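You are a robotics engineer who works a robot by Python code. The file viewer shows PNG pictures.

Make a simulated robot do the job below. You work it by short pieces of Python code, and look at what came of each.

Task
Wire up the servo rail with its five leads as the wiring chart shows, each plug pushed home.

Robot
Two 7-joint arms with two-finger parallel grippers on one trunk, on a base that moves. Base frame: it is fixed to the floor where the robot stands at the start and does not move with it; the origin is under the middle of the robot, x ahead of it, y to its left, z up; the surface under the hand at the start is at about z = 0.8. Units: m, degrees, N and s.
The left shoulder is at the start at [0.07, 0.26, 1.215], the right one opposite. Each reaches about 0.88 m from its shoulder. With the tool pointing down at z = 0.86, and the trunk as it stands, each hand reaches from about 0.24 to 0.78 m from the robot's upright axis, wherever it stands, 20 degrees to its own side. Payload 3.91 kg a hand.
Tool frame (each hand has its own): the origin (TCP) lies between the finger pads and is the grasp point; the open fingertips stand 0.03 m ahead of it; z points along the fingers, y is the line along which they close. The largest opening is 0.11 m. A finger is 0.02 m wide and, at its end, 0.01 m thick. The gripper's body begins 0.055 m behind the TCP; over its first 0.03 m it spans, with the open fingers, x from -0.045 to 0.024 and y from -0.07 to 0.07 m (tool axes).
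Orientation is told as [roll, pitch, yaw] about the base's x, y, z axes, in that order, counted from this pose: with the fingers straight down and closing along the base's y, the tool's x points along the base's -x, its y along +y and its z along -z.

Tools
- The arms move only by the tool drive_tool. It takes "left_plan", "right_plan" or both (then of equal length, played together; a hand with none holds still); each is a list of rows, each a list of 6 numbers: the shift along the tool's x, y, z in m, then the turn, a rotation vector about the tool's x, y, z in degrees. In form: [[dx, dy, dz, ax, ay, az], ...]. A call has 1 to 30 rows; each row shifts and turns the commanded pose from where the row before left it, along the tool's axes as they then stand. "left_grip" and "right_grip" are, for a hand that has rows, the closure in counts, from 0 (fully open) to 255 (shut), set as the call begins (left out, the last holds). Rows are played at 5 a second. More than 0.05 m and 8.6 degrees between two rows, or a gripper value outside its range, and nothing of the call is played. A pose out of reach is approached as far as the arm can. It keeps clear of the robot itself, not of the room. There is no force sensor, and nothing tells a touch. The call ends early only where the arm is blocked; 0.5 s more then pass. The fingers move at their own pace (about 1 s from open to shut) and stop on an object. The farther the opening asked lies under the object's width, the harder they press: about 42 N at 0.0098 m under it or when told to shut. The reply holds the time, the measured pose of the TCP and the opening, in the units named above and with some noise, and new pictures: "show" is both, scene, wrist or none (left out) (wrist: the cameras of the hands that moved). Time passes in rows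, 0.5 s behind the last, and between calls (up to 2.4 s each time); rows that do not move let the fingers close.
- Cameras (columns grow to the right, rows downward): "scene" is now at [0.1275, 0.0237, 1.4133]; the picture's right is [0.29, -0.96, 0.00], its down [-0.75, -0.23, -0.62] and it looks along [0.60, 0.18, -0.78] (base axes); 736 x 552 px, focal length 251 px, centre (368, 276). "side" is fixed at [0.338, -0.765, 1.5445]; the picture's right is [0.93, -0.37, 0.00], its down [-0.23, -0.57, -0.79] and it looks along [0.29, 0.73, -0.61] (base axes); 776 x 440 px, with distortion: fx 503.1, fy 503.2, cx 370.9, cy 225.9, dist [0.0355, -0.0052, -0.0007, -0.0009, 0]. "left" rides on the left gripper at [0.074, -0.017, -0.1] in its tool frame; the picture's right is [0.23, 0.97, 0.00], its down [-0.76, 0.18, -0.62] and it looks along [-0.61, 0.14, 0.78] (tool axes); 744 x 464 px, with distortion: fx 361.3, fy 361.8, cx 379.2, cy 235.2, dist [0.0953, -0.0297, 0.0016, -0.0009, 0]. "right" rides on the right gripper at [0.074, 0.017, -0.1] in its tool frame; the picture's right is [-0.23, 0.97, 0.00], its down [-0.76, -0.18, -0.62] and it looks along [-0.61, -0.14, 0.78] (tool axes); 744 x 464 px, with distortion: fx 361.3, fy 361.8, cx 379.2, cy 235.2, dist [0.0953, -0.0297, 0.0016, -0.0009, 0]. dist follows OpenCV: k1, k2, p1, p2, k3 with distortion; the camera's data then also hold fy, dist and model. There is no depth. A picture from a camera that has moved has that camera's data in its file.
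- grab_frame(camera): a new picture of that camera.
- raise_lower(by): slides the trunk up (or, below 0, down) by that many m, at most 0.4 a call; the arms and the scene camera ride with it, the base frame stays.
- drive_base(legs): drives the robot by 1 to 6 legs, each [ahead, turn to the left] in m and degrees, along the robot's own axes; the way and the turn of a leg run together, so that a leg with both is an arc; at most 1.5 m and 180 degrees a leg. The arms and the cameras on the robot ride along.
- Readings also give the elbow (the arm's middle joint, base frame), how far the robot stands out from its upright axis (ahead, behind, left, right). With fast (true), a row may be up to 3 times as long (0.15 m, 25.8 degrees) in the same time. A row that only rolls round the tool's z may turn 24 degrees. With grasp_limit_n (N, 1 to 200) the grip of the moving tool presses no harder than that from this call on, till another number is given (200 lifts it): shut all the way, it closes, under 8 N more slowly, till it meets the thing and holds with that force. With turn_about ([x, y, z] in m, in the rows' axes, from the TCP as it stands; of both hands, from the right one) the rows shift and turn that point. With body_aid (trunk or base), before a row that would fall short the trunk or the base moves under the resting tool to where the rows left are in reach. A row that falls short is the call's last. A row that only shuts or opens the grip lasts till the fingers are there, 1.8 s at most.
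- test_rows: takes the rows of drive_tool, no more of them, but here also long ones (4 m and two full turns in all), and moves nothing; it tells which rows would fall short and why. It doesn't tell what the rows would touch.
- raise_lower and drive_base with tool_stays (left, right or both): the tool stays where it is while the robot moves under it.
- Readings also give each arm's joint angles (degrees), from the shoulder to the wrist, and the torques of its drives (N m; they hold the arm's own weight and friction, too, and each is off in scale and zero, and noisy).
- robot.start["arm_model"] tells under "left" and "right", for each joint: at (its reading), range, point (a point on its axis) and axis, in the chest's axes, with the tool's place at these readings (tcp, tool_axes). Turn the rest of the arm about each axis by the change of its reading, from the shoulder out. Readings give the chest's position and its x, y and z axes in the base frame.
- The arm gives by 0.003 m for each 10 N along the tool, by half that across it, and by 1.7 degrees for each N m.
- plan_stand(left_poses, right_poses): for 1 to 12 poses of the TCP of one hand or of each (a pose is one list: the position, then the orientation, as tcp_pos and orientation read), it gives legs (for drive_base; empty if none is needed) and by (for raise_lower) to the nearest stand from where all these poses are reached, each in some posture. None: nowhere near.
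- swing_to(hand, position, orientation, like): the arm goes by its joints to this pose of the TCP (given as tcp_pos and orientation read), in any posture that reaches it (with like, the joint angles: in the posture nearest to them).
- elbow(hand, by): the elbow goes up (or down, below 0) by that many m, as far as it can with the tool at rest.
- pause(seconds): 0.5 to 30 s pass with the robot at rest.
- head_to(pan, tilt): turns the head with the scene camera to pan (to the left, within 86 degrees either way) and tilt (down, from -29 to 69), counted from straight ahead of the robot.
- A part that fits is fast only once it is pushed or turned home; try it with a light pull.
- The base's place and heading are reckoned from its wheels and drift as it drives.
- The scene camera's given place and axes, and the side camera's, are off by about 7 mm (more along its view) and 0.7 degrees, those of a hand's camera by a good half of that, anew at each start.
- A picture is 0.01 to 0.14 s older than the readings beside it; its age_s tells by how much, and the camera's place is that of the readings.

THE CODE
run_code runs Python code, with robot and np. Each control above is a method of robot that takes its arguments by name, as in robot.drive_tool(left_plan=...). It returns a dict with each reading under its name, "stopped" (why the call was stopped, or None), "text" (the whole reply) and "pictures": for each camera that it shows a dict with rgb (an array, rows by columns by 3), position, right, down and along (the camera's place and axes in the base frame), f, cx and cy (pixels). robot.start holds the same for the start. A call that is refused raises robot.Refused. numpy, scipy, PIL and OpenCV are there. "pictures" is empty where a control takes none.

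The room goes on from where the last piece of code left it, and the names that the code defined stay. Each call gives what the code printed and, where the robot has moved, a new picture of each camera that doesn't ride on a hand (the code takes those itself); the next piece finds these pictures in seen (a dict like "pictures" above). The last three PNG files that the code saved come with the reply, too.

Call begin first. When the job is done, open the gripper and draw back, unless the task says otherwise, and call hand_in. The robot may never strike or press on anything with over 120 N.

Request:
begin()

```text
The code runs in /workdir/runs/start0.
clock: 0.0
left_tcp_pos: [0.5343, 0.3112, 1.0962]
left_orientation: [0.1, 0.0, 0.0]
left_gripper_width: 0.1101
left_joint angles: [120.8, 37.1, -112.9, 97.3, -83.6, 23.5, 146.6]
left_joint torques: [21.14, -3.78, 6.89, -3.41, 0.12, 0.0, -0.1]
left_elbow: [0.3515, 0.4639, 1.3683]
right_tcp_pos: [0.3678, -0.1201, 1.1444]
right_orientation: [-0.1, 0.0, 0.0]
right_gripper_width: 0.1099
right_joint angles: [120.6, 20.7, -83.2, 130.1, -83.6, 33.0, -156.9]
right_joint torques: [15.7, 0.82, 6.37, -4.25, 0.01, 0.02, 0.05]
right_elbow: [0.381, -0.3688, 1.4014]
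trunk travel left (down, up): [-0.725, 0.215]
robot x, y, heading: [0.0027, 0.0009, 0.3]
stands out: [0.588, 0.284, 0.545, 0.433]
chest position: [-0.0009, 0.0001, 1.2147]
chest axes: [[1.0, 0.0, -0.0002], [0.0, 1.0, -0.0001], [0.0002, 0.0001, 1.0]]
head pan, tilt: [17.0, 51.4]
at 0 s; pictures: scene, side
```

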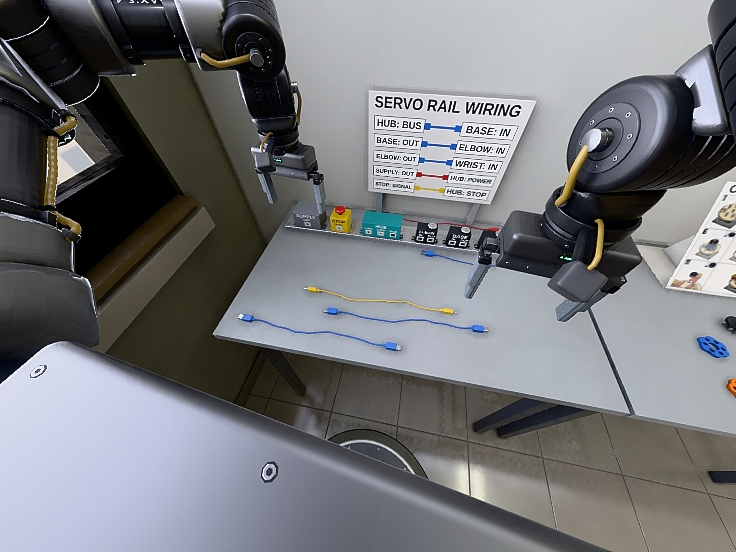

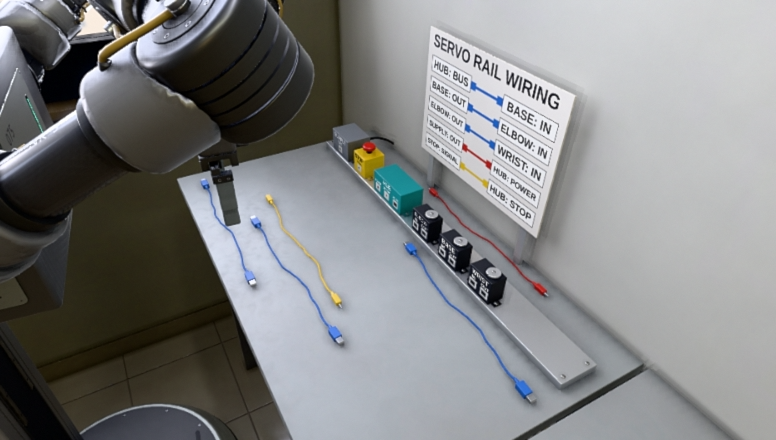

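```python
import os, json
from PIL import Image
print(os.getcwd())
print(robot.start.keys())
print(robot.start['text'])
print(robot.start['arm_model'])
for c in ['left','right','scene','side']:
    r=robot.grab_frame(camera=c)
    p=r['pictures'][c]
    print(c,{k:v for k,v in p.items() if k!='rgb'})
    Image.fromarray(p['rgb']).save(c+'.png') if c in('left','right') else None
print(r.keys())
```

```text
/workdir/runs/start0
dict_keys(['stopped', 'text', 'clock', 'left_tcp_pos', 'left_orientation', 'left_gripper_width', 'left_joint angles', 'left_joint torques', 'left_elbow', 'right_tcp_pos', 'right_orientation', 'right_gripper_width', 'right_joint angles', 'right_joint torques', 'right_elbow', 'trunk travel left (down, up)', 'robot x, y, heading', 'stands out', 'chest position', 'chest axes', 'head pan, tilt', 'pictures', 'arm_model'])
clock: 0.0
left_tcp_pos: [0.5343, 0.3112, 1.0962]
left_orientation: [0.1, 0.0, 0.0]
left_gripper_width: 0.1101
left_joint angles: [120.8, 37.1, -112.9, 97.3, -83.6, 23.5, 146.6]
left_joint torques: [21.14, -3.78, 6.89, -3.41, 0.12, 0.0, -0.1]
left_elbow: [0.3515, 0.4639, 1.3683]
right_tcp_pos: [0.3678, -0.1201, 1.1444]
right_orientation: [-0.1, 0.0, 0.0]
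right_gripper_width: 0.1099
right_joint angles: [120.6, 20.7, -83.2, 130.1, -83.6, 33.0, -156.9]
right_joint torques: [15.7, 0.82, 6.37, -4.25, 0.01, 0.02, 0.05]
right_elbow: [0.381, -0.3688, 1.4014]
trunk travel left (down, up): [-0.725, 0.215]
robot x, y, heading: [0.0027, 0.0009, 0.3]
stands out: [0.588, 0.284, 0.545, 0.433]
chest position: [-0.0009, 0.0001, 1.2147]
chest axes: [[1.0, 0.0, -0.0002], [0.0, 1.0, -0.0001], [0.0002, 0.0001, 1.0]]
head pan, tilt: [17.0, 51.4]
{'left': {'at': [120.83, 37.14, -112.94, 97.34, -83.65, 23.51, 146.58], 'range': [[-66.0, 170.0], [-23.0, 147.0], [-147.0, 147.0], [2.0, 144.0], [-84.0, 84.0], [-115.0, 115.0], [-172.0, 172.0]], 'point': [[0.0698, 0.1877, 0.0001], [0.0698, 0.2601, 0.0001], [0.1475, 0.3286, 0.0465], [0.3498, 0.4658, 0.1532], [0.5091, 0.2946, 0.142], [0.5349, 0.3116, 0.0709], [0.5349, 0.3116, 0.0159]], 'axis': [[0.0, -1.0, -0.0001], [-0.5126, -0.0001, 0.8586], [-0.6845, -0.6038, -0.4086], [0.27, 0.3108, -0.9113], [-0.7653, -0.5051, -0.399], [-0.5508, 0.8346, 0.0], [0.0, 0.0, 1.0]], 'slides': [False, False, False, False, False, False, False], 'tcp': [0.5349, 0.3116, -0.1191], 'tool_axes': [[-1.0, -0.0001, 0.0], [-0.0001, 1.0, 0.0], [0.0, 0.0, -1.0]]}, 'right': {'at': [120.61, 20.68, -83.25, 130.08, -83.65, 32.99, -156.94], 'range': [[-66.0, 170.0], [-23.0, 147.0], [-147.0, 147.0], [2.0, 144.0], [-84.0, 84.0], [-115.0, 115.0], [-172.0, 172.0]], 'point': [[0.0698, -0.1879, 0.0001], [0.0698, -0.2602, 0.0001], [0.1612, -0.3003, 0.0542], [0.3819, -0.3651, 0.189], [0.3285, -0.1372, 0.1844], [0.3674, -0.1206, 0.1194], [0.3674, -0.1206, 0.0644]], 'axis': [[0.0, -1.0, -0.0001], [0.5093, 0.0001, -0.8606], [0.8051, -0.3532, 0.4765], [-0.5415, -0.1101, 0.8334], [0.7718, 0.3279, 0.5448], [-0.3911, 0.9203, 0.0002], [0.0002, 0.0003, -1.0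]], 'slides': [False, False, False, False, False, False, False], 'tcp': [0.3675, -0.1206, -0.0706], 'tool_axes': [[-1.0, 0.0006, -0.0002], [0.0006, 1.0, 0.0003], [0.0002, 0.0003, -1.0]]}}
left {'position': array([0.462 , 0.2946, 1.196 ]), 'right': array([-0.2285,  0.9735, -0.0011]), 'down': array([0.7623, 0.1797, 0.6218]), 'along': array([ 0.6056,  0.1412, -0.7832]), 'f': 361.3, 'cx': 379.2, 'cy': 235.2, 'fy': 361.8, 'dist': array([ 0.0953, -0.0297,  0.0016, -0.0009,  0.    ]), 'model': 'radial', 'age_s': 0.045}
right {'position': array([ 0.2938, -0.1029,  1.2435]), 'right': array([0.2286, 0.9735, 0.0026]), 'down': array([ 0.761 , -0.1805,  0.6232]), 'along': array([ 0.6071, -0.1405, -0.782 ]), 'f': 361.3, 'cx': 379.2, 'cy': 235.2, 'fy': 361.8, 'dist': array([ 0.0953, -0.0297,  0.0016, -0.0009,  0.    ]), 'model': 'radial', 'age_s': 0.032}
scene {'position': array([0.1275, 0.0237, 1.4133]), 'right': array([ 0.2924, -0.9563,  0.    ]), 'down': array([-0.7472, -0.2285, -0.6241]), 'along': array([ 0.5968,  0.1825, -0.7813]), 'f': 250.6, 'cx': 368.0, 'cy': 276.0, 'age_s': 0.045}
side {'position': array([ 0.338 , -0.765 ,  1.5445]), 'right': array([ 0.9289, -0.3702,  0.    ]), 'down': array([-0.2275, -0.5709, -0.7889]), 'along': array([ 0.2921,  0.7328, -0.6145]), 'f': 503.1, 'cx': 370.9, 'cy': 225.9, 'fy': 503.2, 'dist': array([ 0.0355, -0.0052, -0.0007, -0.0009,  0.    ]), 'model': 'radial', 'age_s': 0.124}
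dict_keys(['stopped', 'text', 'taken', 'pictures'])
at 0 s; pictures: left.png, right.png
```

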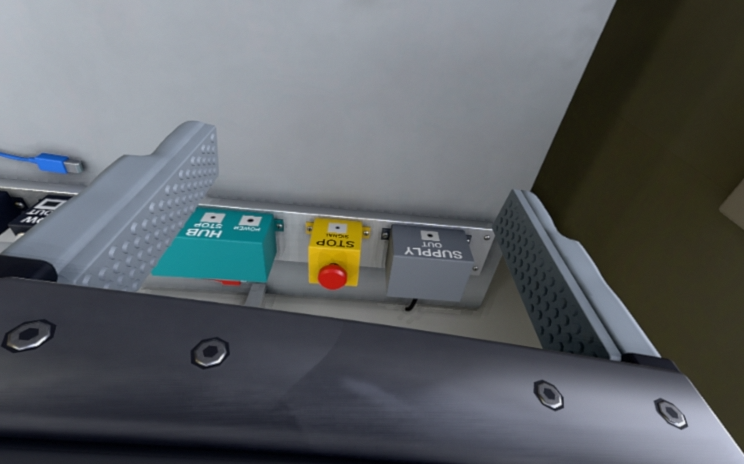

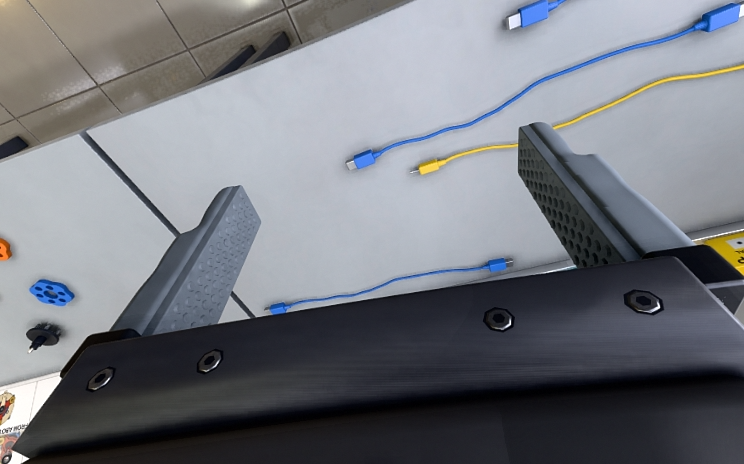

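```python
import cv2
from scipy.spatial.transform import Rotation as Rot
np.set_printoptions(precision=4,suppress=True,linewidth=150)
def Kof(p): return np.array([[p['f'],0,p['cx']],[0,p.get('fy',p['f']),p['cy']],[0,0,1.]])
def Dof(p): return np.array(p.get('dist',np.zeros(5)),float)
def Rof(p): return np.array([p['right'],p['down'],p['along']],float).T
def ray(p,uv):
    n=cv2.undistortPoints(np.array([[uv]],float),Kof(p),Dof(p))[0,0]
    d=Rof(p)@np.array([n[0],n[1],1]); return np.array(p['position'],float),d/np.linalg.norm(d)
def onz(p,uv,z=0.8):
    o,d=ray(p,uv); return o+d*(z-o[2])/d[2]
def onplane(p,uv,P0,n):
    o,d=ray(p,uv); return o+d*((np.array(P0)-o)@n)/(d@n)
def proj(p,P):
    P=np.atleast_2d(np.array(P,float)); c=(P-p['position'])@Rof(p)
    uv,_=cv2.projectPoints(c,np.zeros(3),np.zeros(3),Kof(p),Dof(p)); return uv[:,0].squeeze()
def tri(obs):
    A=np.zeros((3,3));b=np.zeros(3);rs=[]
    for p,uv in obs:
        o,d=ray(p,uv);M=np.eye(3)-np.outer(d,d);A+=M;b+=M@o;rs.append((o,M))
    X=np.linalg.solve(A,b);return X,[round(float(np.linalg.norm(M@(X-o))),4) for o,M in rs]
def grab(c): return robot.grab_frame(camera=c)['pictures'][c]
def crop(p,box,s,name,grid=0,marks=None):
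    im=p['rgb'] if isinstance(p,dict) else p
    x0,y0,x1,y1=[int(v) for v in box]
    x0=max(x0,0);y0=max(y0,0);x1=min(x1,im.shape[1]);y1=min(y1,im.shape[0])
    c=cv2.resize(im[y0:y1,x0:x1],None,fx=s,fy=s,interpolation=cv2.INTER_CUBIC).copy()
    if grid:
        for x in range((x0//grid+1)*grid,x1,grid):
            X=int((x-x0+.5)*s);cv2.line(c,(X,0),(X,8),(255,0,255),1);cv2.putText(c,str(x),(X-12,20),0,0.4,(255,0,255),1)
        for y in range((y0//grid+1)*grid,y1,grid):
            Y=int((y-y0+.5)*s);cv2.line(c,(0,Y),(8,Y),(255,0,255),1);cv2.putText(c,str(y),(10,Y+4),0,0.4,(255,0,255),1)
    if marks is not None:
        for m in np.atleast_2d(marks):
            cv2.drawMarker(c,(int((m[0]-x0+.5)*s),int((m[1]-y0+.5)*s)),(0,255,0),cv2.MARKER_CROSS,9,1)
    if name: Image.fromarray(c).save(name+'.png')
    return c
S0=grab('scene');D0=grab('side');L0=grab('left');R0=grab('right')
crop(S0,(220,170,540,370),4,'a',20)
crop(D0,(300,100,620,420),3,'b',20)
for uv in [(290,226),(497,258),(243,318),(394,347),(331,311),(480,329),(311,289),(448,311),(428,253),(214,336),(630,414)]:
    print(uv,onz(S0,uv))
for uv in [(326,143),(562,388),(597,365),(205,185),(252,280),(255,220),(337,338),(270,201),(337,300),(410,248),(526,392),(434,191),(542,290)]:
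    print(uv,onz(D0,uv))
```

```text
(290, 226) [0.739  0.5146 0.8   ]
(497, 258) [ 0.7945 -0.2206  0.8   ]
(243, 318) [0.353  0.4538 0.8   ]
(394, 347) [0.3934 0.0356 0.8   ]
(331, 311) [0.4448 0.2298 0.8   ]
(480, 329) [ 0.5099 -0.1732  0.8   ]
(311, 289) [0.498  0.3163 0.8   ]
(448, 311) [ 0.5412 -0.0855  0.8   ]
(428, 253) [0.7504 0.0021 0.8   ]
(214, 336) [0.2845 0.4952 0.8   ]
(630, 414) [ 0.3952 -0.4905  0.8   ]
(326, 143) [0.717  0.5553 0.8   ]
(562, 388) [ 0.8273 -0.4125  0.8   ]
(597, 365) [ 0.915  -0.3967  0.8   ]
(205, 185) [0.3457 0.4522 0.8   ]
(252, 280) [0.39  0.043 0.8  ]
(255, 220) [0.438  0.2491 0.8   ]
(337, 338) [ 0.5067 -0.1706  0.8   ]
(270, 201) [0.4899 0.3152 0.8   ]
(337, 300) [ 0.5378 -0.0785  0.8   ]
(410, 248) [0.7443 0.0137 0.8   ]
(526, 392) [ 0.7661 -0.3969  0.8   ]
(434, 191) [0.9023 0.2004 0.8   ]
(542, 290) [ 0.9402 -0.2079  0.8   ]
at 0 s; pictures: a.png, b.png
```

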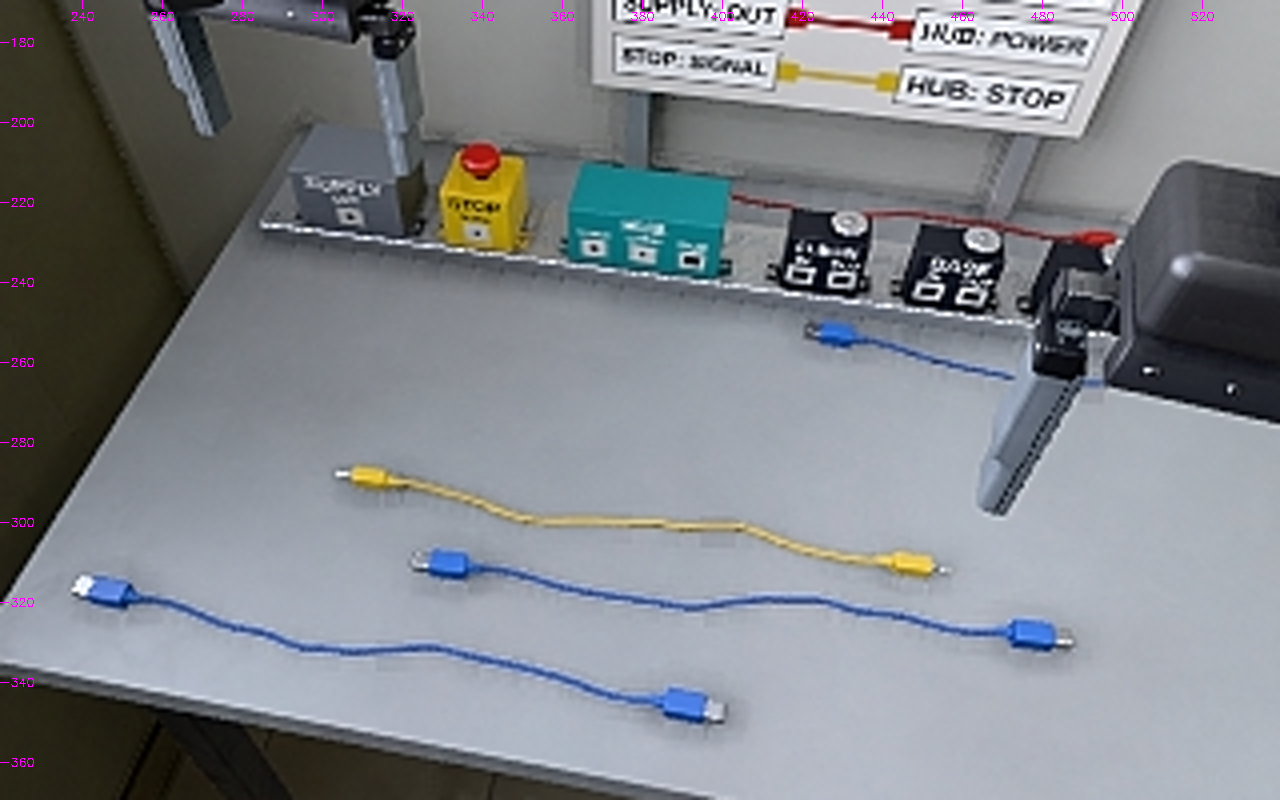

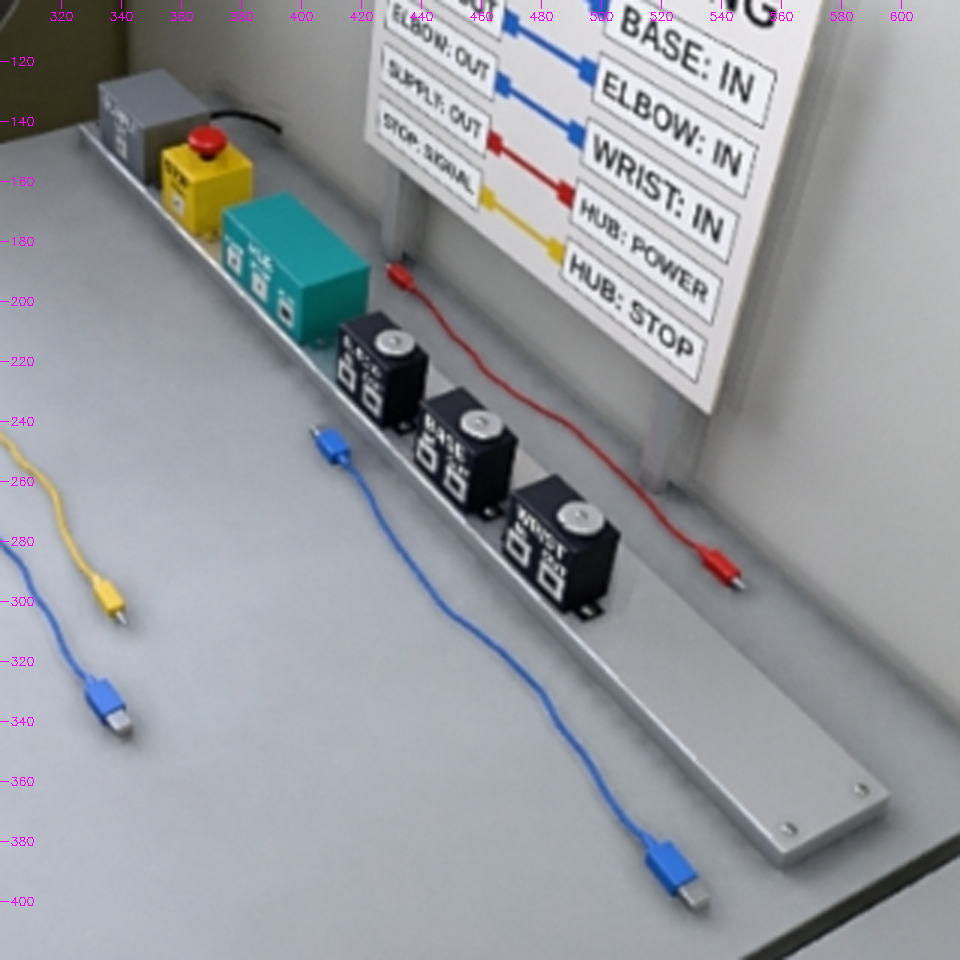

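```python
import time
RD=np.diag([-1.,1,-1])
def Rori(o): return Rot.from_euler('xyz',o,degrees=True).as_matrix()@RD
def oriR(R): return Rot.from_matrix(R@RD.T).as_euler('xyz',degrees=True)
ST=dict(robot.start)
def upd(r):
    for k,v in r.items():
        if k not in('pictures',): ST[k]=v
    if r.get('stopped'): print('STOPPED:',r['stopped'])
    return r
def pose(h): return np.array(ST[h+'_tcp_pos'],float),Rori(ST[h+'_orientation'])
def rows_between(p0,R0,p1,R1,step=0.03,astep=7.0,nmin=1):
    rv=Rot.from_matrix(R0.T@R1).as_rotvec()
    n=int(max(nmin,np.ceil(np.linalg.norm(p1-p0)/step),np.ceil(np.degrees(np.linalg.norm(rv))/astep)))
    rows=[];R=R0.copy();dR=Rot.from_rotvec(rv/n).as_matrix()
    for i in range(n):
        rows.append([float(x) for x in list(R.T@((p1-p0)/n))+list(np.degrees(rv/n))]);R=R@dR
    return rows
AM=robot.start['arm_model']
def fk(h,q,allpts=False):
    m=AM[h];T=np.eye(4);pts=[]
    for i in range(7):
        a=np.array(m['axis'][i]);a=a/np.linalg.norm(a);pt=np.array(m['point'][i])
        pts.append(T[:3,:3]@pt+T[:3,3])
        Rm=Rot.from_rotvec(a*np.radians(q[i]-m['at'][i])).as_matrix()
        Ti=np.eye(4);Ti[:3,:3]=Rm;Ti[:3,3]=pt-Rm@pt;T=T@Ti
    p=T[:3,:3]@np.array(m['tcp'])+T[:3,3];R=T[:3,:3]@np.array(m['tool_axes']).T
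    return (p,R,pts) if allpts else (p,R)
from scipy.optimize import least_squares
def chest(): return np.array(ST['chest position']),np.array(ST['chest axes']).T
def ik(h,p,R,q0,ch=None,margin=3,w=2e-5):
    c,C=ch or chest();pl=C.T@(p-c);Rl=C.T@R
    rg=np.array(AM[h]['range']);lo=rg[:,0]+margin;hi=rg[:,1]-margin;q0=np.clip(q0,lo+.01,hi-.01)
    def f(q):
        a,B=fk(h,q);return np.r_[a-pl,0.2*Rot.from_matrix(Rl.T@B).as_rotvec(),w*(q-q0)]
    s=least_squares(f,q0,bounds=(lo,hi),x_scale=50,max_nfev=60)
    return s.x,np.linalg.norm(s.fun[:6])
for h in ('left','right'):
    for y in (0,):
        p,R=pose(h)
        for seed in ([120,37,-112,97,70,-23,-30],[40,20,-30,90,0,-60,0],[40,20,-30,90,0,60,0],[60,40,-60,90,60,-50,0]):
            q,e=ik(h,p,R,np.array(seed,float));print(h,q.round(0),round(e,4),(fk(h,q,True)[2][3]+chest()[0]).round(2))
crop(D0,(0,0,260,440),2,'a',20)
crop(L0,(150,180,520,330),4,'b',20)
crop(R0,(330,0,744,200),3,'c',20)
```

```text
left [  67.   51.  -90.  140.   81. -112.    6.] 0.1718 [0.31 0.54 1.11]
left [  32.    3.    5.  120.   -0. -112.   -6.] 0.1662 [0.3  0.29 0.91]
left [ 105.   27. -144.   42.   81.  112. -101.] 0.1261 [0.41 0.42 1.28]
left [  32.    3.    5.  120.   -0. -112.   -6.] 0.1662 [0.3  0.29 0.91]
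right [  75.   22. -104.  141.   81. -112.   39.] 0.2187 [ 0.42 -0.37  1.11]
right [  75.   22. -104.  141.   81. -112.   39.] 0.2187 [ 0.42 -0.37  1.11]
right [ 128.    0. -144.   80.   81.  112.  -59.] 0.1558 [ 0.38 -0.25  1.43]
right [  75.   22. -104.  141.   81. -112.   39.] 0.2187 [ 0.42 -0.37  1.11]
at 0 s; pictures: a.png, b.png, c.png
```

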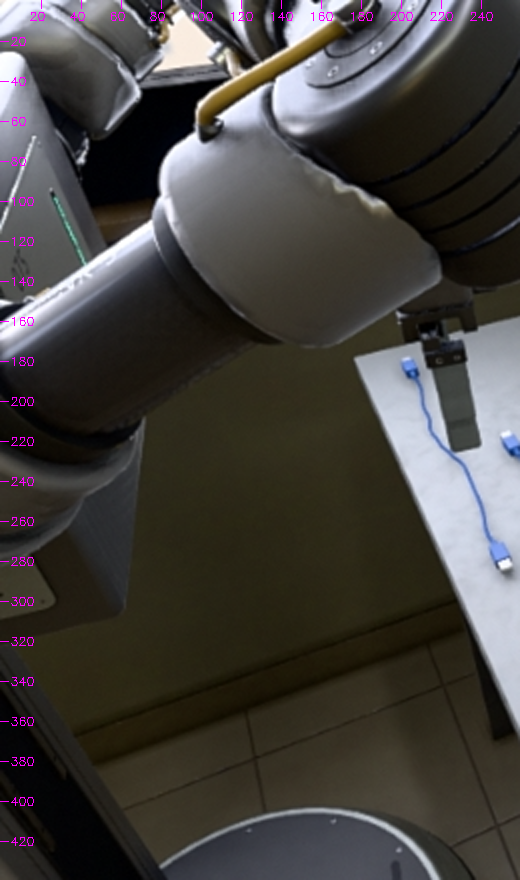

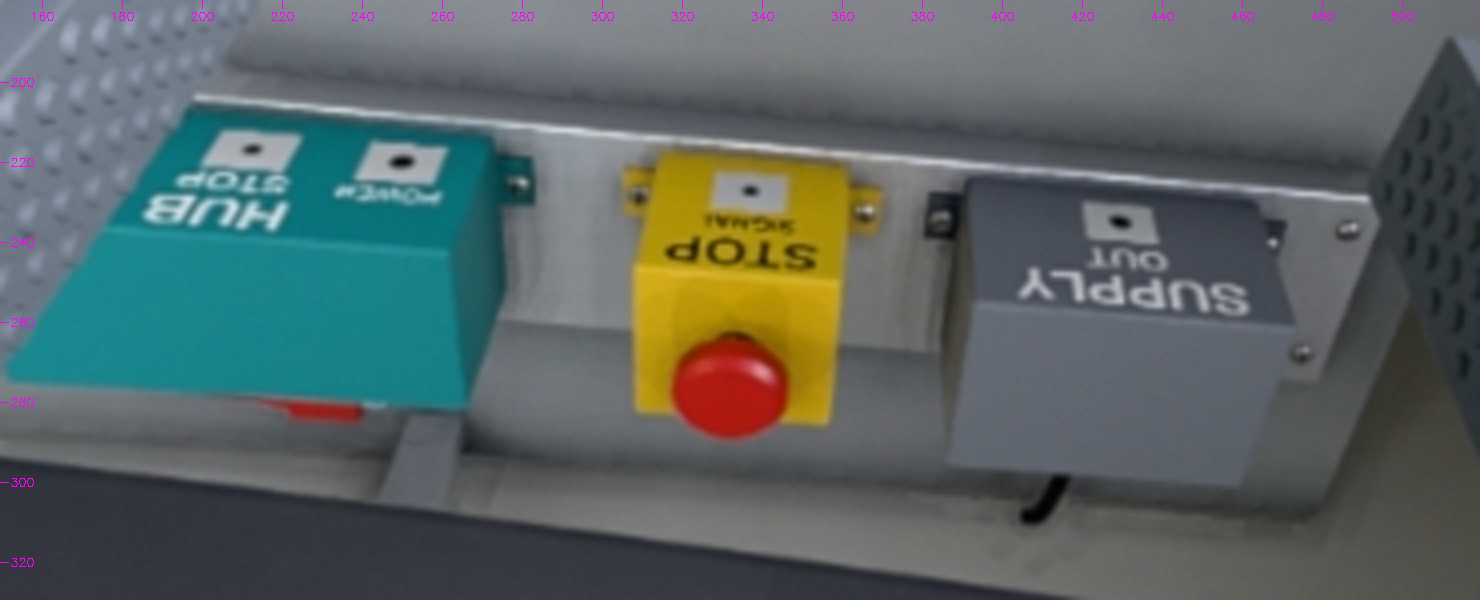

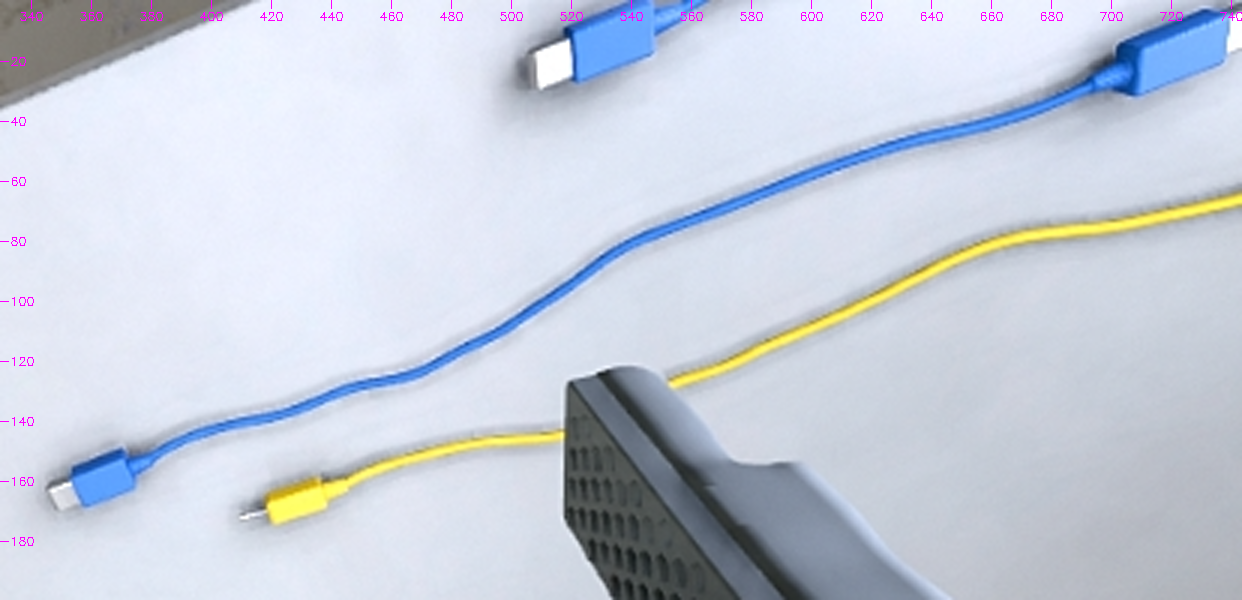

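```python
for h,s in (('left',1),('right',-1)):
  for dz in (0,0.1,0.2):
    ch=(chest()[0]+[0,0,dz],chest()[1])
    for P in ([0.3,0.2*s,0.83],[0.45,0.2*s,0.83],[0.62,0.1*s,0.85],[0.62,-0.15*s,0.85],[0.62,0.2*s,1.0]):
        q,e=ik(h,np.array(P),Rori([0,0,0]),np.array([40,20,-20,80,0,-80,0.]),ch)
        print(h,dz,P,q.round(0),round(e,4),(fk(h,q,True)[2][3]+ch[0]).round(2))
print(onplane(D0,(62,303),[0,-0.1,0],np.array([0,1,0])),onplane(D0,(62,303),[0,-0.15,0],np.array([0,1,0])))
# chart corners
for a,b in [((368,91),(430,26)),((537,95),(577,94)),((489,204),(537,237)),((368,191),(421,146))]:
    print(tri([(S0,a),(D0,b)]))
```

```text
left 0 [0.3, 0.2, 0.83] [  43.   37. -110.  141.   81. -112.   28.] 0.035 [0.28 0.46 0.97]
left 0 [0.45, 0.2, 0.83] [   7.   -1.   -9.  116.   -0. -112.    9.] 0.0492 [0.15 0.25 0.84]
left 0 [0.62, 0.1, 0.85] [  41.  -10.  -16.   70.    9. -112.   10.] 0.0 [0.34 0.19 0.95]
left 0 [0.62, -0.15, 0.85] [ 67. -20. -49.  29. -71. -50. 115.] 0.0593 [0.4  0.11 1.1 ]
left 0 [0.62, 0.2, 1.0] [  44.   -4.   -4.   86.    0. -112.    6.] 0.0884 [0.35 0.23 0.96]
left 0.1 [0.3, 0.2, 0.83] [ -11.   11.  -24.  125.   15. -111.   12.] 0.0 [0.03 0.32 0.94]
left 0.1 [0.45, 0.2, 0.83] [   9.    2.  -15.  102.   11. -110.    3.] 0.0 [0.16 0.26 0.95]
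left 0.1 [0.62, 0.1, 0.85] [ 38. -10. -14.  56.   7. -96.  10.] 0.0 [0.32 0.18 1.04]
left 0.1 [0.62, -0.15, 0.85] [ 52. -20. -38.  31. -44. -62.  83.] 0.0635 [0.36 0.11 1.12]
left 0.1 [0.62, 0.2, 1.0] [  39.   -4.   -5.   80.    0. -112.    6.] 0.0386 [0.33 0.23 1.04]
left 0.2 [0.3, 0.2, 0.83] [-15.   5. -18. 107.  11. -92.   8.] 0.0 [0.   0.28 1.04]
left 0.2 [0.45, 0.2, 0.83] [  7.  -1. -10.  85.   6. -92.   4.] 0.0 [0.14 0.25 1.04]
left 0.2 [0.62, 0.1, 0.85] [ 44. -12. -11.  25.   2. -70.  14.] 0.0 [0.35 0.18 1.17]
left 0.2 [0.62, -0.15, 0.85] [ 45. -20. -42.  26. -26. -53.  69.] 0.085 [0.33 0.11 1.19]
left 0.2 [0.62, 0.2, 1.0] [  36.   -3.   -8.   71.    7. -107.    1.] 0.0 [0.32 0.24 1.13]
right 0 [0.3, -0.2, 0.83] [  43.   37. -110.  141.   81. -112.   28.] 0.035 [ 0.28 -0.46  0.97]
right 0 [0.45, -0.2, 0.83] [   7.   -1.   -9.  117.   -0. -112.    9.] 0.0492 [ 0.15 -0.25  0.84]
right 0 [0.62, -0.1, 0.85] [  41.  -10.  -16.   70.    8. -112.   11.] 0.0 [ 0.33 -0.19  0.95]
right 0 [0.62, 0.15, 0.85] [ 67. -20. -49.  29. -71. -50. 115.] 0.0593 [ 0.4  -0.11  1.1 ]
right 0 [0.62, -0.2, 1.0] [  44.   -4.   -5.   86.    0. -112.    6.] 0.0885 [ 0.35 -0.23  0.96]
right 0.1 [0.3, -0.2, 0.83] [ -11.   11.  -24.  125.   15. -111.   12.] 0.0 [ 0.03 -0.32  0.94]
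right 0.1 [0.45, -0.2, 0.83] [   9.    2.  -15.  102.   11. -110.    3.] 0.0 [ 0.16 -0.26  0.95]
right 0.1 [0.62, -0.1, 0.85] [ 38. -10. -14.  56.   7. -96.  10.] 0.0 [ 0.32 -0.18  1.04]
right 0.1 [0.62, 0.15, 0.85] [ 52. -20. -38.  31. -44. -62.  83.] 0.0635 [ 0.36 -0.11  1.12]
right 0.1 [0.62, -0.2, 1.0] [  39.   -4.   -5.   80.    0. -112.    6.] 0.0387 [ 0.33 -0.23  1.04]
right 0.2 [0.3, -0.2, 0.83] [-15.   5. -18. 107.  11. -92.   8.] 0.0 [ 0.   -0.28  1.04]
right 0.2 [0.45, -0.2, 0.83] [  7.  -1. -10.  85.   6. -92.   4.] 0.0 [ 0.14 -0.25  1.04]
right 0.2 [0.62, -0.1, 0.85] [ 44. -12. -11.  25.   2. -70.  14.] 0.0 [ 0.35 -0.18  1.17]
right 0.2 [0.62, 0.15, 0.85] [ 45. -20. -42.  26. -26. -53.  69.] 0.085 [ 0.33 -0.11  1.19]
right 0.2 [0.62, -0.2, 1.0] [  36.   -3.   -8.   71.    7. -107.    1.] 0.0 [ 0.32 -0.24  1.13]
[ 0.1053 -0.1     0.9838] [ 0.1228 -0.15    1.0259]
(array([0.885 , 0.2557, 1.2041]), [0.0022, 0.0022])
(array([ 0.9428, -0.159 ,  1.2082]), [0.003, 0.003])
(array([ 0.9393, -0.1578,  0.9018]), [0.0013, 0.0013])
(array([0.883 , 0.2549, 0.9086]), [0.0012, 0.0012])
at 0 s; pictures: none, as the robot has not moved
```

```python
r=upd(robot.raise_lower(by=0.19));print(r['text'])
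for h,s in (('left',1),('right',-1)):
    P=np.array([0.45,0.27*s,0.97])
    q,e=ik(h,P,Rori([0,0,0]),np.array([20,15,-20,80,0,-90,0.]));print(q,e)
    try:
        r=upd(robot.swing_to(hand=h,position=P.tolist(),orientation=[0,0,0],like=q.tolist()));print(r['text'])
    except robot.Refused as ex: print('refused',ex)
```

```text
clock: 3.0
left_tcp_pos: [0.5355, 0.3131, 1.2856]
left_orientation: [0.1, 0.1, 0.0]
left_gripper_width: 0.1101
left_joint angles: [120.6, 37.2, -112.7, 97.3, -83.8, 23.3, 146.5]
left_joint torques: [21.89, -4.04, 7.05, -3.52, -0.05, 0.13, -0.12]
left_elbow: [0.3487, 0.4643, 1.5561]
right_tcp_pos: [0.3688, -0.1214, 1.3335]
right_orientation: [-0.1, 0.1, 0.0]
right_gripper_width: 0.1099
right_joint angles: [120.5, 20.7, -83.3, 130.2, -83.6, 32.9, -156.9]
right_joint torques: [16.29, 1.6, 6.54, -4.35, -0.05, 0.05, 0.06]
right_elbow: [0.3801, -0.3639, 1.5937]
trunk travel left (down, up): [-0.915, 0.025]
robot x, y, heading: [0.0027, 0.0009, 0.3]
stands out: [0.589, 0.284, 0.546, 0.433]
chest position: [0.0007, 0.0003, 1.4057]
chest axes: [[1.0, 0.0, -0.0006], [0.0, 1.0, -0.0001], [0.0006, 0.0001, 1.0]]
head pan, tilt: [17.0, 51.4]
[   6.8239    0.1647    1.4436  110.2934    0.0059 -112.       -1.466 ] 0.021682351503452737
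clock: 5.0
left_tcp_pos: [0.4505, 0.2693, 0.9699]
left_orientation: [0.1, 0.2, 0.0]
left_gripper_width: 0.1101
left_joint angles: [80.3, 37.5, -112.3, 105.9, -64.8, -14.7, 156.6]
left_joint torques: [19.94, 1.56, 6.26, 0.52, 0.2, 0.03, -0.11]
left_elbow: [0.3811, 0.4697, 1.3383]
right_tcp_pos: [0.3684, -0.1211, 1.334]
right_orientation: [-0.1, 0.0, 0.0]
right_gripper_width: 0.1099
right_joint angles: [120.8, 20.7, -83.2, 129.9, -83.7, 33.2, -157.1]
right_joint torques: [15.23, 0.3, 6.22, -4.42, -0.04, -0.03, 0.0]
right_elbow: [0.3845, -0.3661, 1.5926]
trunk travel left (down, up): [-0.915, 0.025]
robot x, y, heading: [0.0027, 0.0009, 0.3]
stands out: [0.529, 0.284, 0.544, 0.433]
chest position: [-0.0007, -0.0007, 1.403]
chest axes: [[1.0, 0.0001, -0.0001], [-0.0001, 1.0, 0.0001], [0.0001, -0.0001, 1.0]]
head pan, tilt: [17.0, 51.4]
[   6.9432    0.1909    1.3356  110.4601    0.0226 -112.       -1.3665] 0.023062021645329278
clock: 11.1
left_tcp_pos: [0.4507, 0.27, 0.9698]
left_orientation: [0.0, 0.2, 0.0]
left_gripper_width: 0.1101
left_joint angles: [79.4, 37.7, -111.1, 105.5, -65.3, -15.0, 156.0]
left_joint torques: [19.94, 0.74, 6.5, 0.38, 0.1, 0.07, -0.11]
left_elbow: [0.3816, 0.4708, 1.3376]
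right_tcp_pos: [0.4496, -0.2703, 0.9688]
right_orientation: [0.2, 0.2, -0.1]
right_gripper_width: 0.1099
right_joint angles: [78.9, 38.1, -110.5, 105.7, -65.4, -15.5, 155.8]
right_joint torques: [17.93, 2.85, 7.21, -0.75, 0.11, 0.03, 0.09]
right_elbow: [0.3812, -0.4732, 1.334]
trunk travel left (down, up): [-0.915, 0.025]
robot x, y, heading: [0.0027, 0.0009, 0.3]
stands out: [0.53, 0.284, 0.545, 0.547]
chest position: [-0.0007, -0.0001, 1.4051]
chest axes: [[1.0, 0.0, -0.0002], [0.0, 1.0, 0.0], [0.0002, 0.0, 1.0]]
head pan, tilt: [17.0, 51.4]
at 11 s; pictures: scene, side
```

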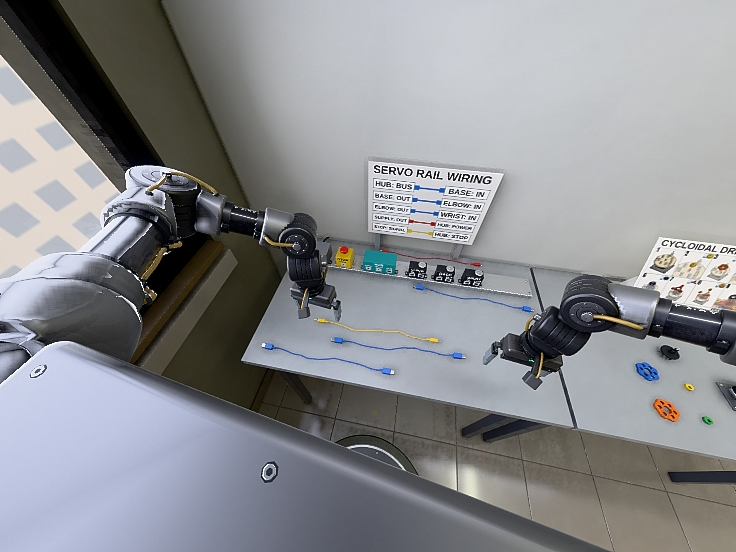

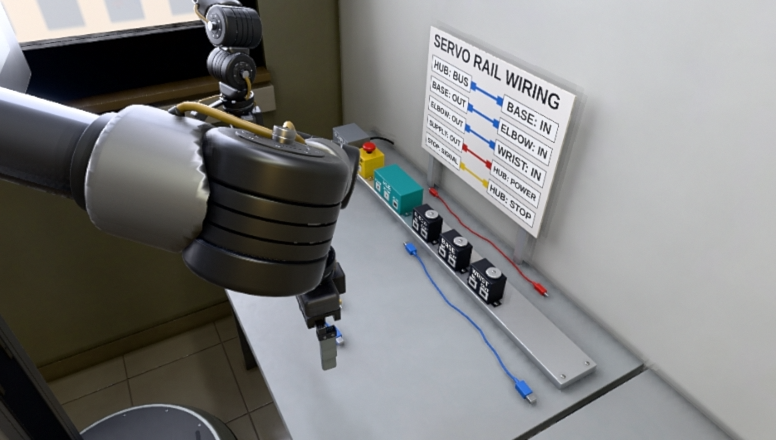

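```python
CMD={}
def refresh():
    return upd(robot.pause(seconds=0.5))
def drive(plans,grips=None,**kw):
    a={}
    n=max(len(v) for v in plans.values())
    for h,v in plans.items():
        a[h+'_plan']=list(v)+[[0]*6]*(n-len(v))
    for h,g in (grips or {}).items(): a[h+'_grip']=int(g)
    a.update(kw)
    return upd(robot.drive_tool(**a))
def move(h,p=None,o=None,R=None,step=0.03,astep=7.0,grip=None,test=True,**kw):
    p0,R0=pose(h)
    p1=p0 if p is None else np.array(p,float)
    R1=R if R is not None else (R0 if o is None else Rori(o))
    rows=rows_between(p0,R0,p1,R1,step,astep)
    r=None
    for i in range(0,len(rows),30):
        r=drive({h:rows[i:i+30]},{h:grip} if grip is not None else None,**kw)
        if r.get('stopped'): break
    return r
def st(h=None):
    for k in ([h] if h else ['left','right']):
        print(k,ST[k+'_tcp_pos'],ST[k+'_orientation'],'w',ST[k+'_gripper_width'],'q',ST[k+'_joint angles'],'el',ST[k+'_elbow'])
S1=grab('scene');D1=grab('side')
print('sill',tri([(S1,(238,262)),(D1,(273,88))]))
print('corner',tri([(S1,(279,232)),(D1,(342,125))]))
move('left',[0.45,0.27,0.90],[0,0,0]);move('right',[0.47,-0.17,0.90],[0,0,0]);st()
for h in('left','right'):
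    r=upd(robot.elbow(hand=h,by=-0.3));st(h)
for h in('left','right'):
    p=grab(h);Image.fromarray(p['rgb']).save(h+'.png')
```

```text
sill (array([0.5801, 0.6477, 0.9445]), [0.0188, 0.0188])
corner (array([0.8203, 0.6585, 0.8191]), [0.0276, 0.0276])
left [0.4499, 0.2714, 0.8978] [0.1, -0.2, 0.1] w 0.1101 q [71.7, 35.0, -113.4, 95.6, -57.3, -18.2, 148.5] el [0.3752, 0.4527, 1.2922]
right [0.4693, -0.1689, 0.8995] [-0.2, -0.1, 0.0] w 0.1099 q [71.2, 20.6, -110.9, 88.5, -62.0, -17.0, 156.9] el [0.4111, -0.3639, 1.2777]
left [0.4504, 0.2719, 0.899] [0.1, -0.2, 0.1] w 0.1101 q [47.4, 36.2, -69.3, 91.2, -82.9, -33.5, 136.5] el [0.3139, 0.4598, 1.1941]
right [0.4705, -0.1697, 0.8984] [-0.1, -0.1, 0.0] w 0.1099 q [53.0, 22.4, -76.2, 83.6, -83.6, -33.5, 145.1] el [0.3645, -0.3784, 1.1922]
at 17 s; pictures: scene, side, left.png, right.png
```

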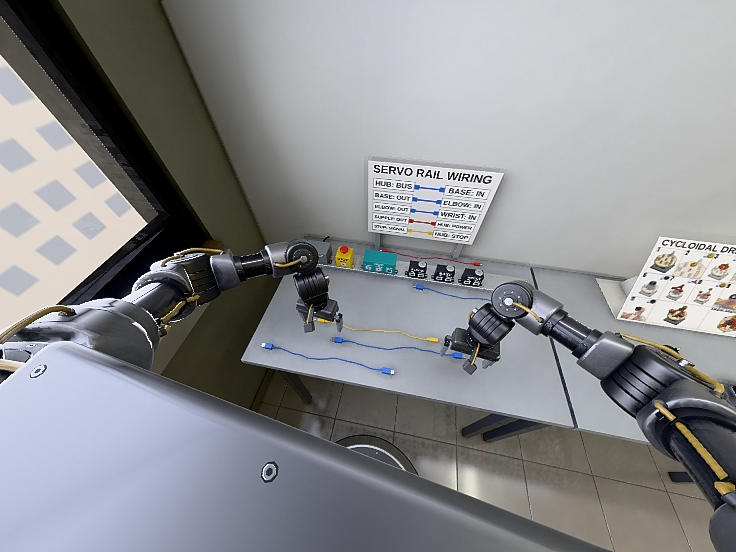

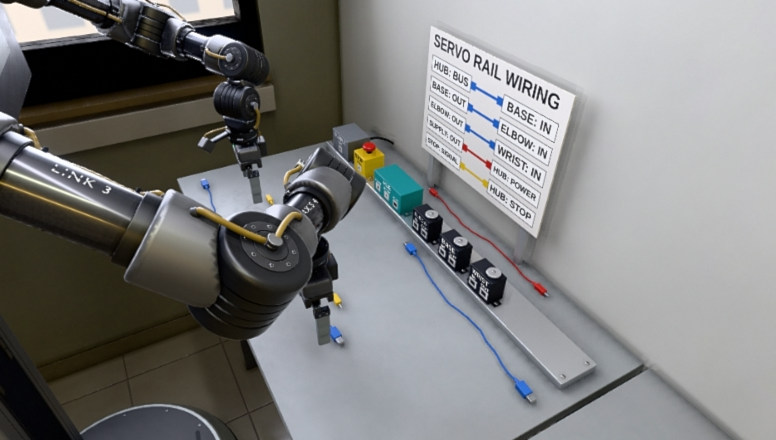

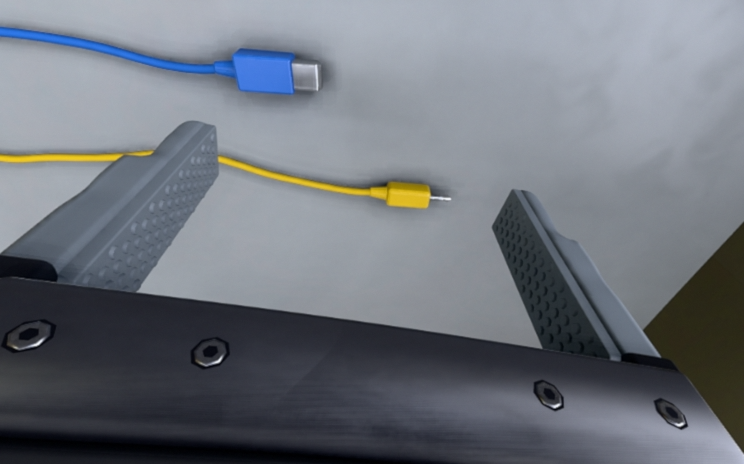

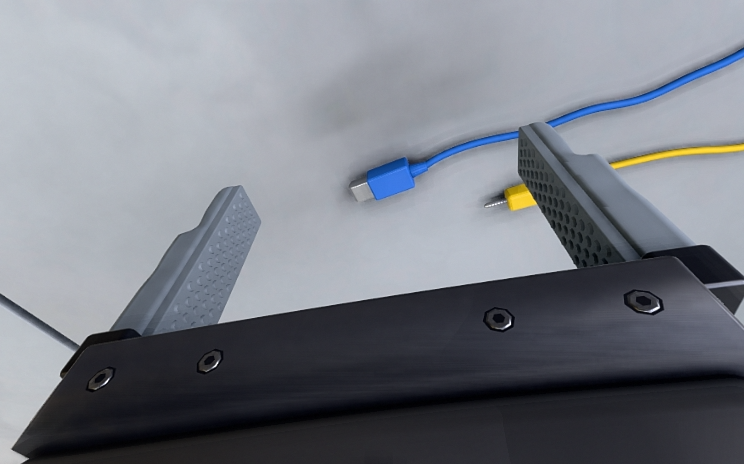

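```python
LA=grab('left');RA=grab('right')
crop(LA,(200,30,480,230),4,'a',20)
for h,s in (('left',1),('right',-1)):
    move(h,[0.47,0.24*s,1.0],[0,0,0])
    P=np.array([0.55,0.22*s,1.0]);o=[0,-25,0]
    q,e=ik(h,P,Rori(o),np.array([20,5,-5,80,0,-90,0.]));print(q,e)
    try:
        r=upd(robot.swing_to(hand=h,position=P.tolist(),orientation=o,like=q.tolist()));st(h)
    except robot.Refused as ex: print('refused',ex)
print(ST['stands out'])
```

```text
[ 13.8899   2.1421  -9.5936 106.4969   2.9719 -95.1789   6.8723] 3.898913721863625e-06
left [0.5493, 0.22, 0.999] [-0.2, -25.2, 0.2] w 0.1101 q [13.6, 1.4, -7.9, 106.7, -1.2, -95.0, 9.5] el [0.1876, 0.2656, 1.0453]
[ 13.9204   2.1562  -9.4662 106.6584   2.9282 -95.3916   6.7826] 3.877248933085537e-06
right [0.5495, -0.2205, 0.9997] [0.0, -25.1, 0.1] w 0.1099 q [13.7, 2.1, -9.6, 106.6, 2.6, -95.0, 7.1] el [0.187, -0.27, 1.0473]
[0.572, 0.284, 0.325, 0.324]
at 26 s; pictures: scene, side, a.png
```

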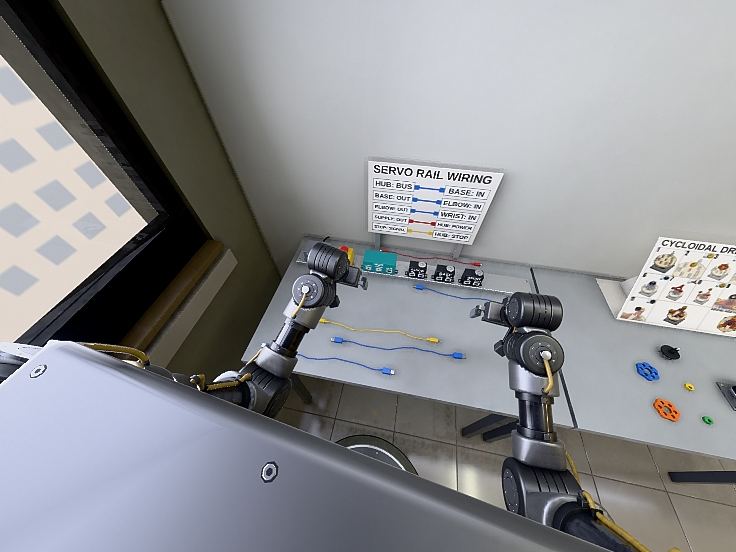

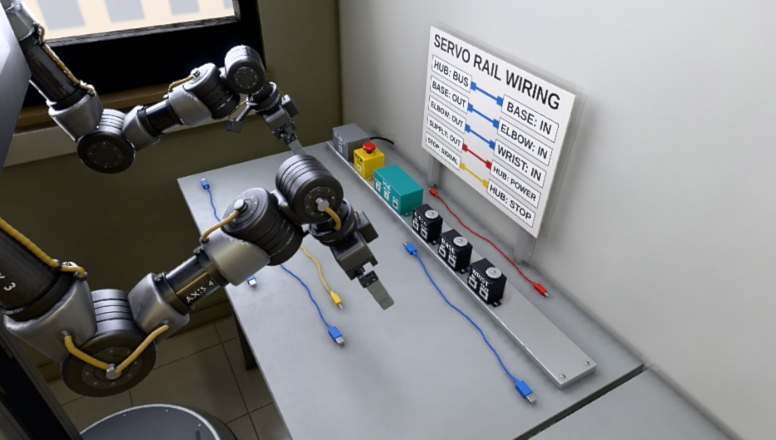

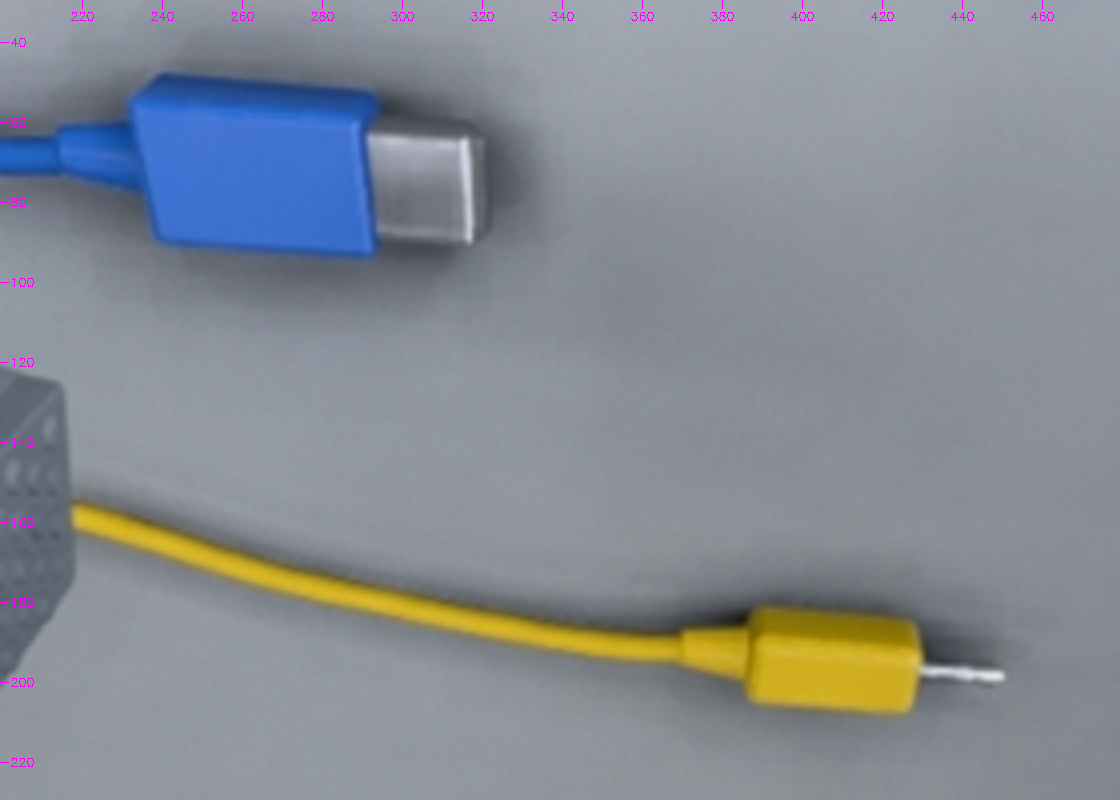

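```python
r=upd(robot.drive_base(legs=[[0,6.7],[0.18,0]]));print(r['text'])
r=upd(robot.head_to(pan=0,tilt=55))
for h in('left','right'):
    p=grab(h);Image.fromarray(p['rgb']).save(h+'.png')
```

```text
clock: 28.3
left_tcp_pos: [0.7012, 0.3032, 0.9979]
left_orientation: [-0.1, -25.0, 6.9]
left_gripper_width: 0.1101
left_joint angles: [13.7, 2.2, -9.7, 106.7, 2.7, -95.0, 7.4]
left_joint torques: [14.22, -0.41, 0.11, 5.72, 0.16, 0.36, -0.14]
left_elbow: [0.3349, 0.3106, 1.0444]
right_tcp_pos: [0.752, -0.1346, 0.9991]
right_orientation: [-0.1, -25.1, 6.7]
right_gripper_width: 0.1099
right_joint angles: [13.8, 2.3, -9.7, 106.7, 2.6, -95.1, 7.2]
right_joint torques: [13.07, -0.09, 1.01, 3.42, 0.05, 0.21, 0.08]
right_elbow: [0.3968, -0.2237, 1.0461]
trunk travel left (down, up): [-0.915, 0.025]
robot x, y, heading: [0.1795, 0.0187, 6.3]
stands out: [0.574, 0.284, 0.325, 0.324]
chest position: [0.1807, 0.0224, 1.4048]
chest axes: [[0.9934, 0.1147, -0.0022], [-0.1147, 0.9934, -0.0002], [0.0021, 0.0005, 1.0]]
head pan, tilt: [17.0, 51.4]
at 30 s; pictures: scene, side, left.png, right.png
```

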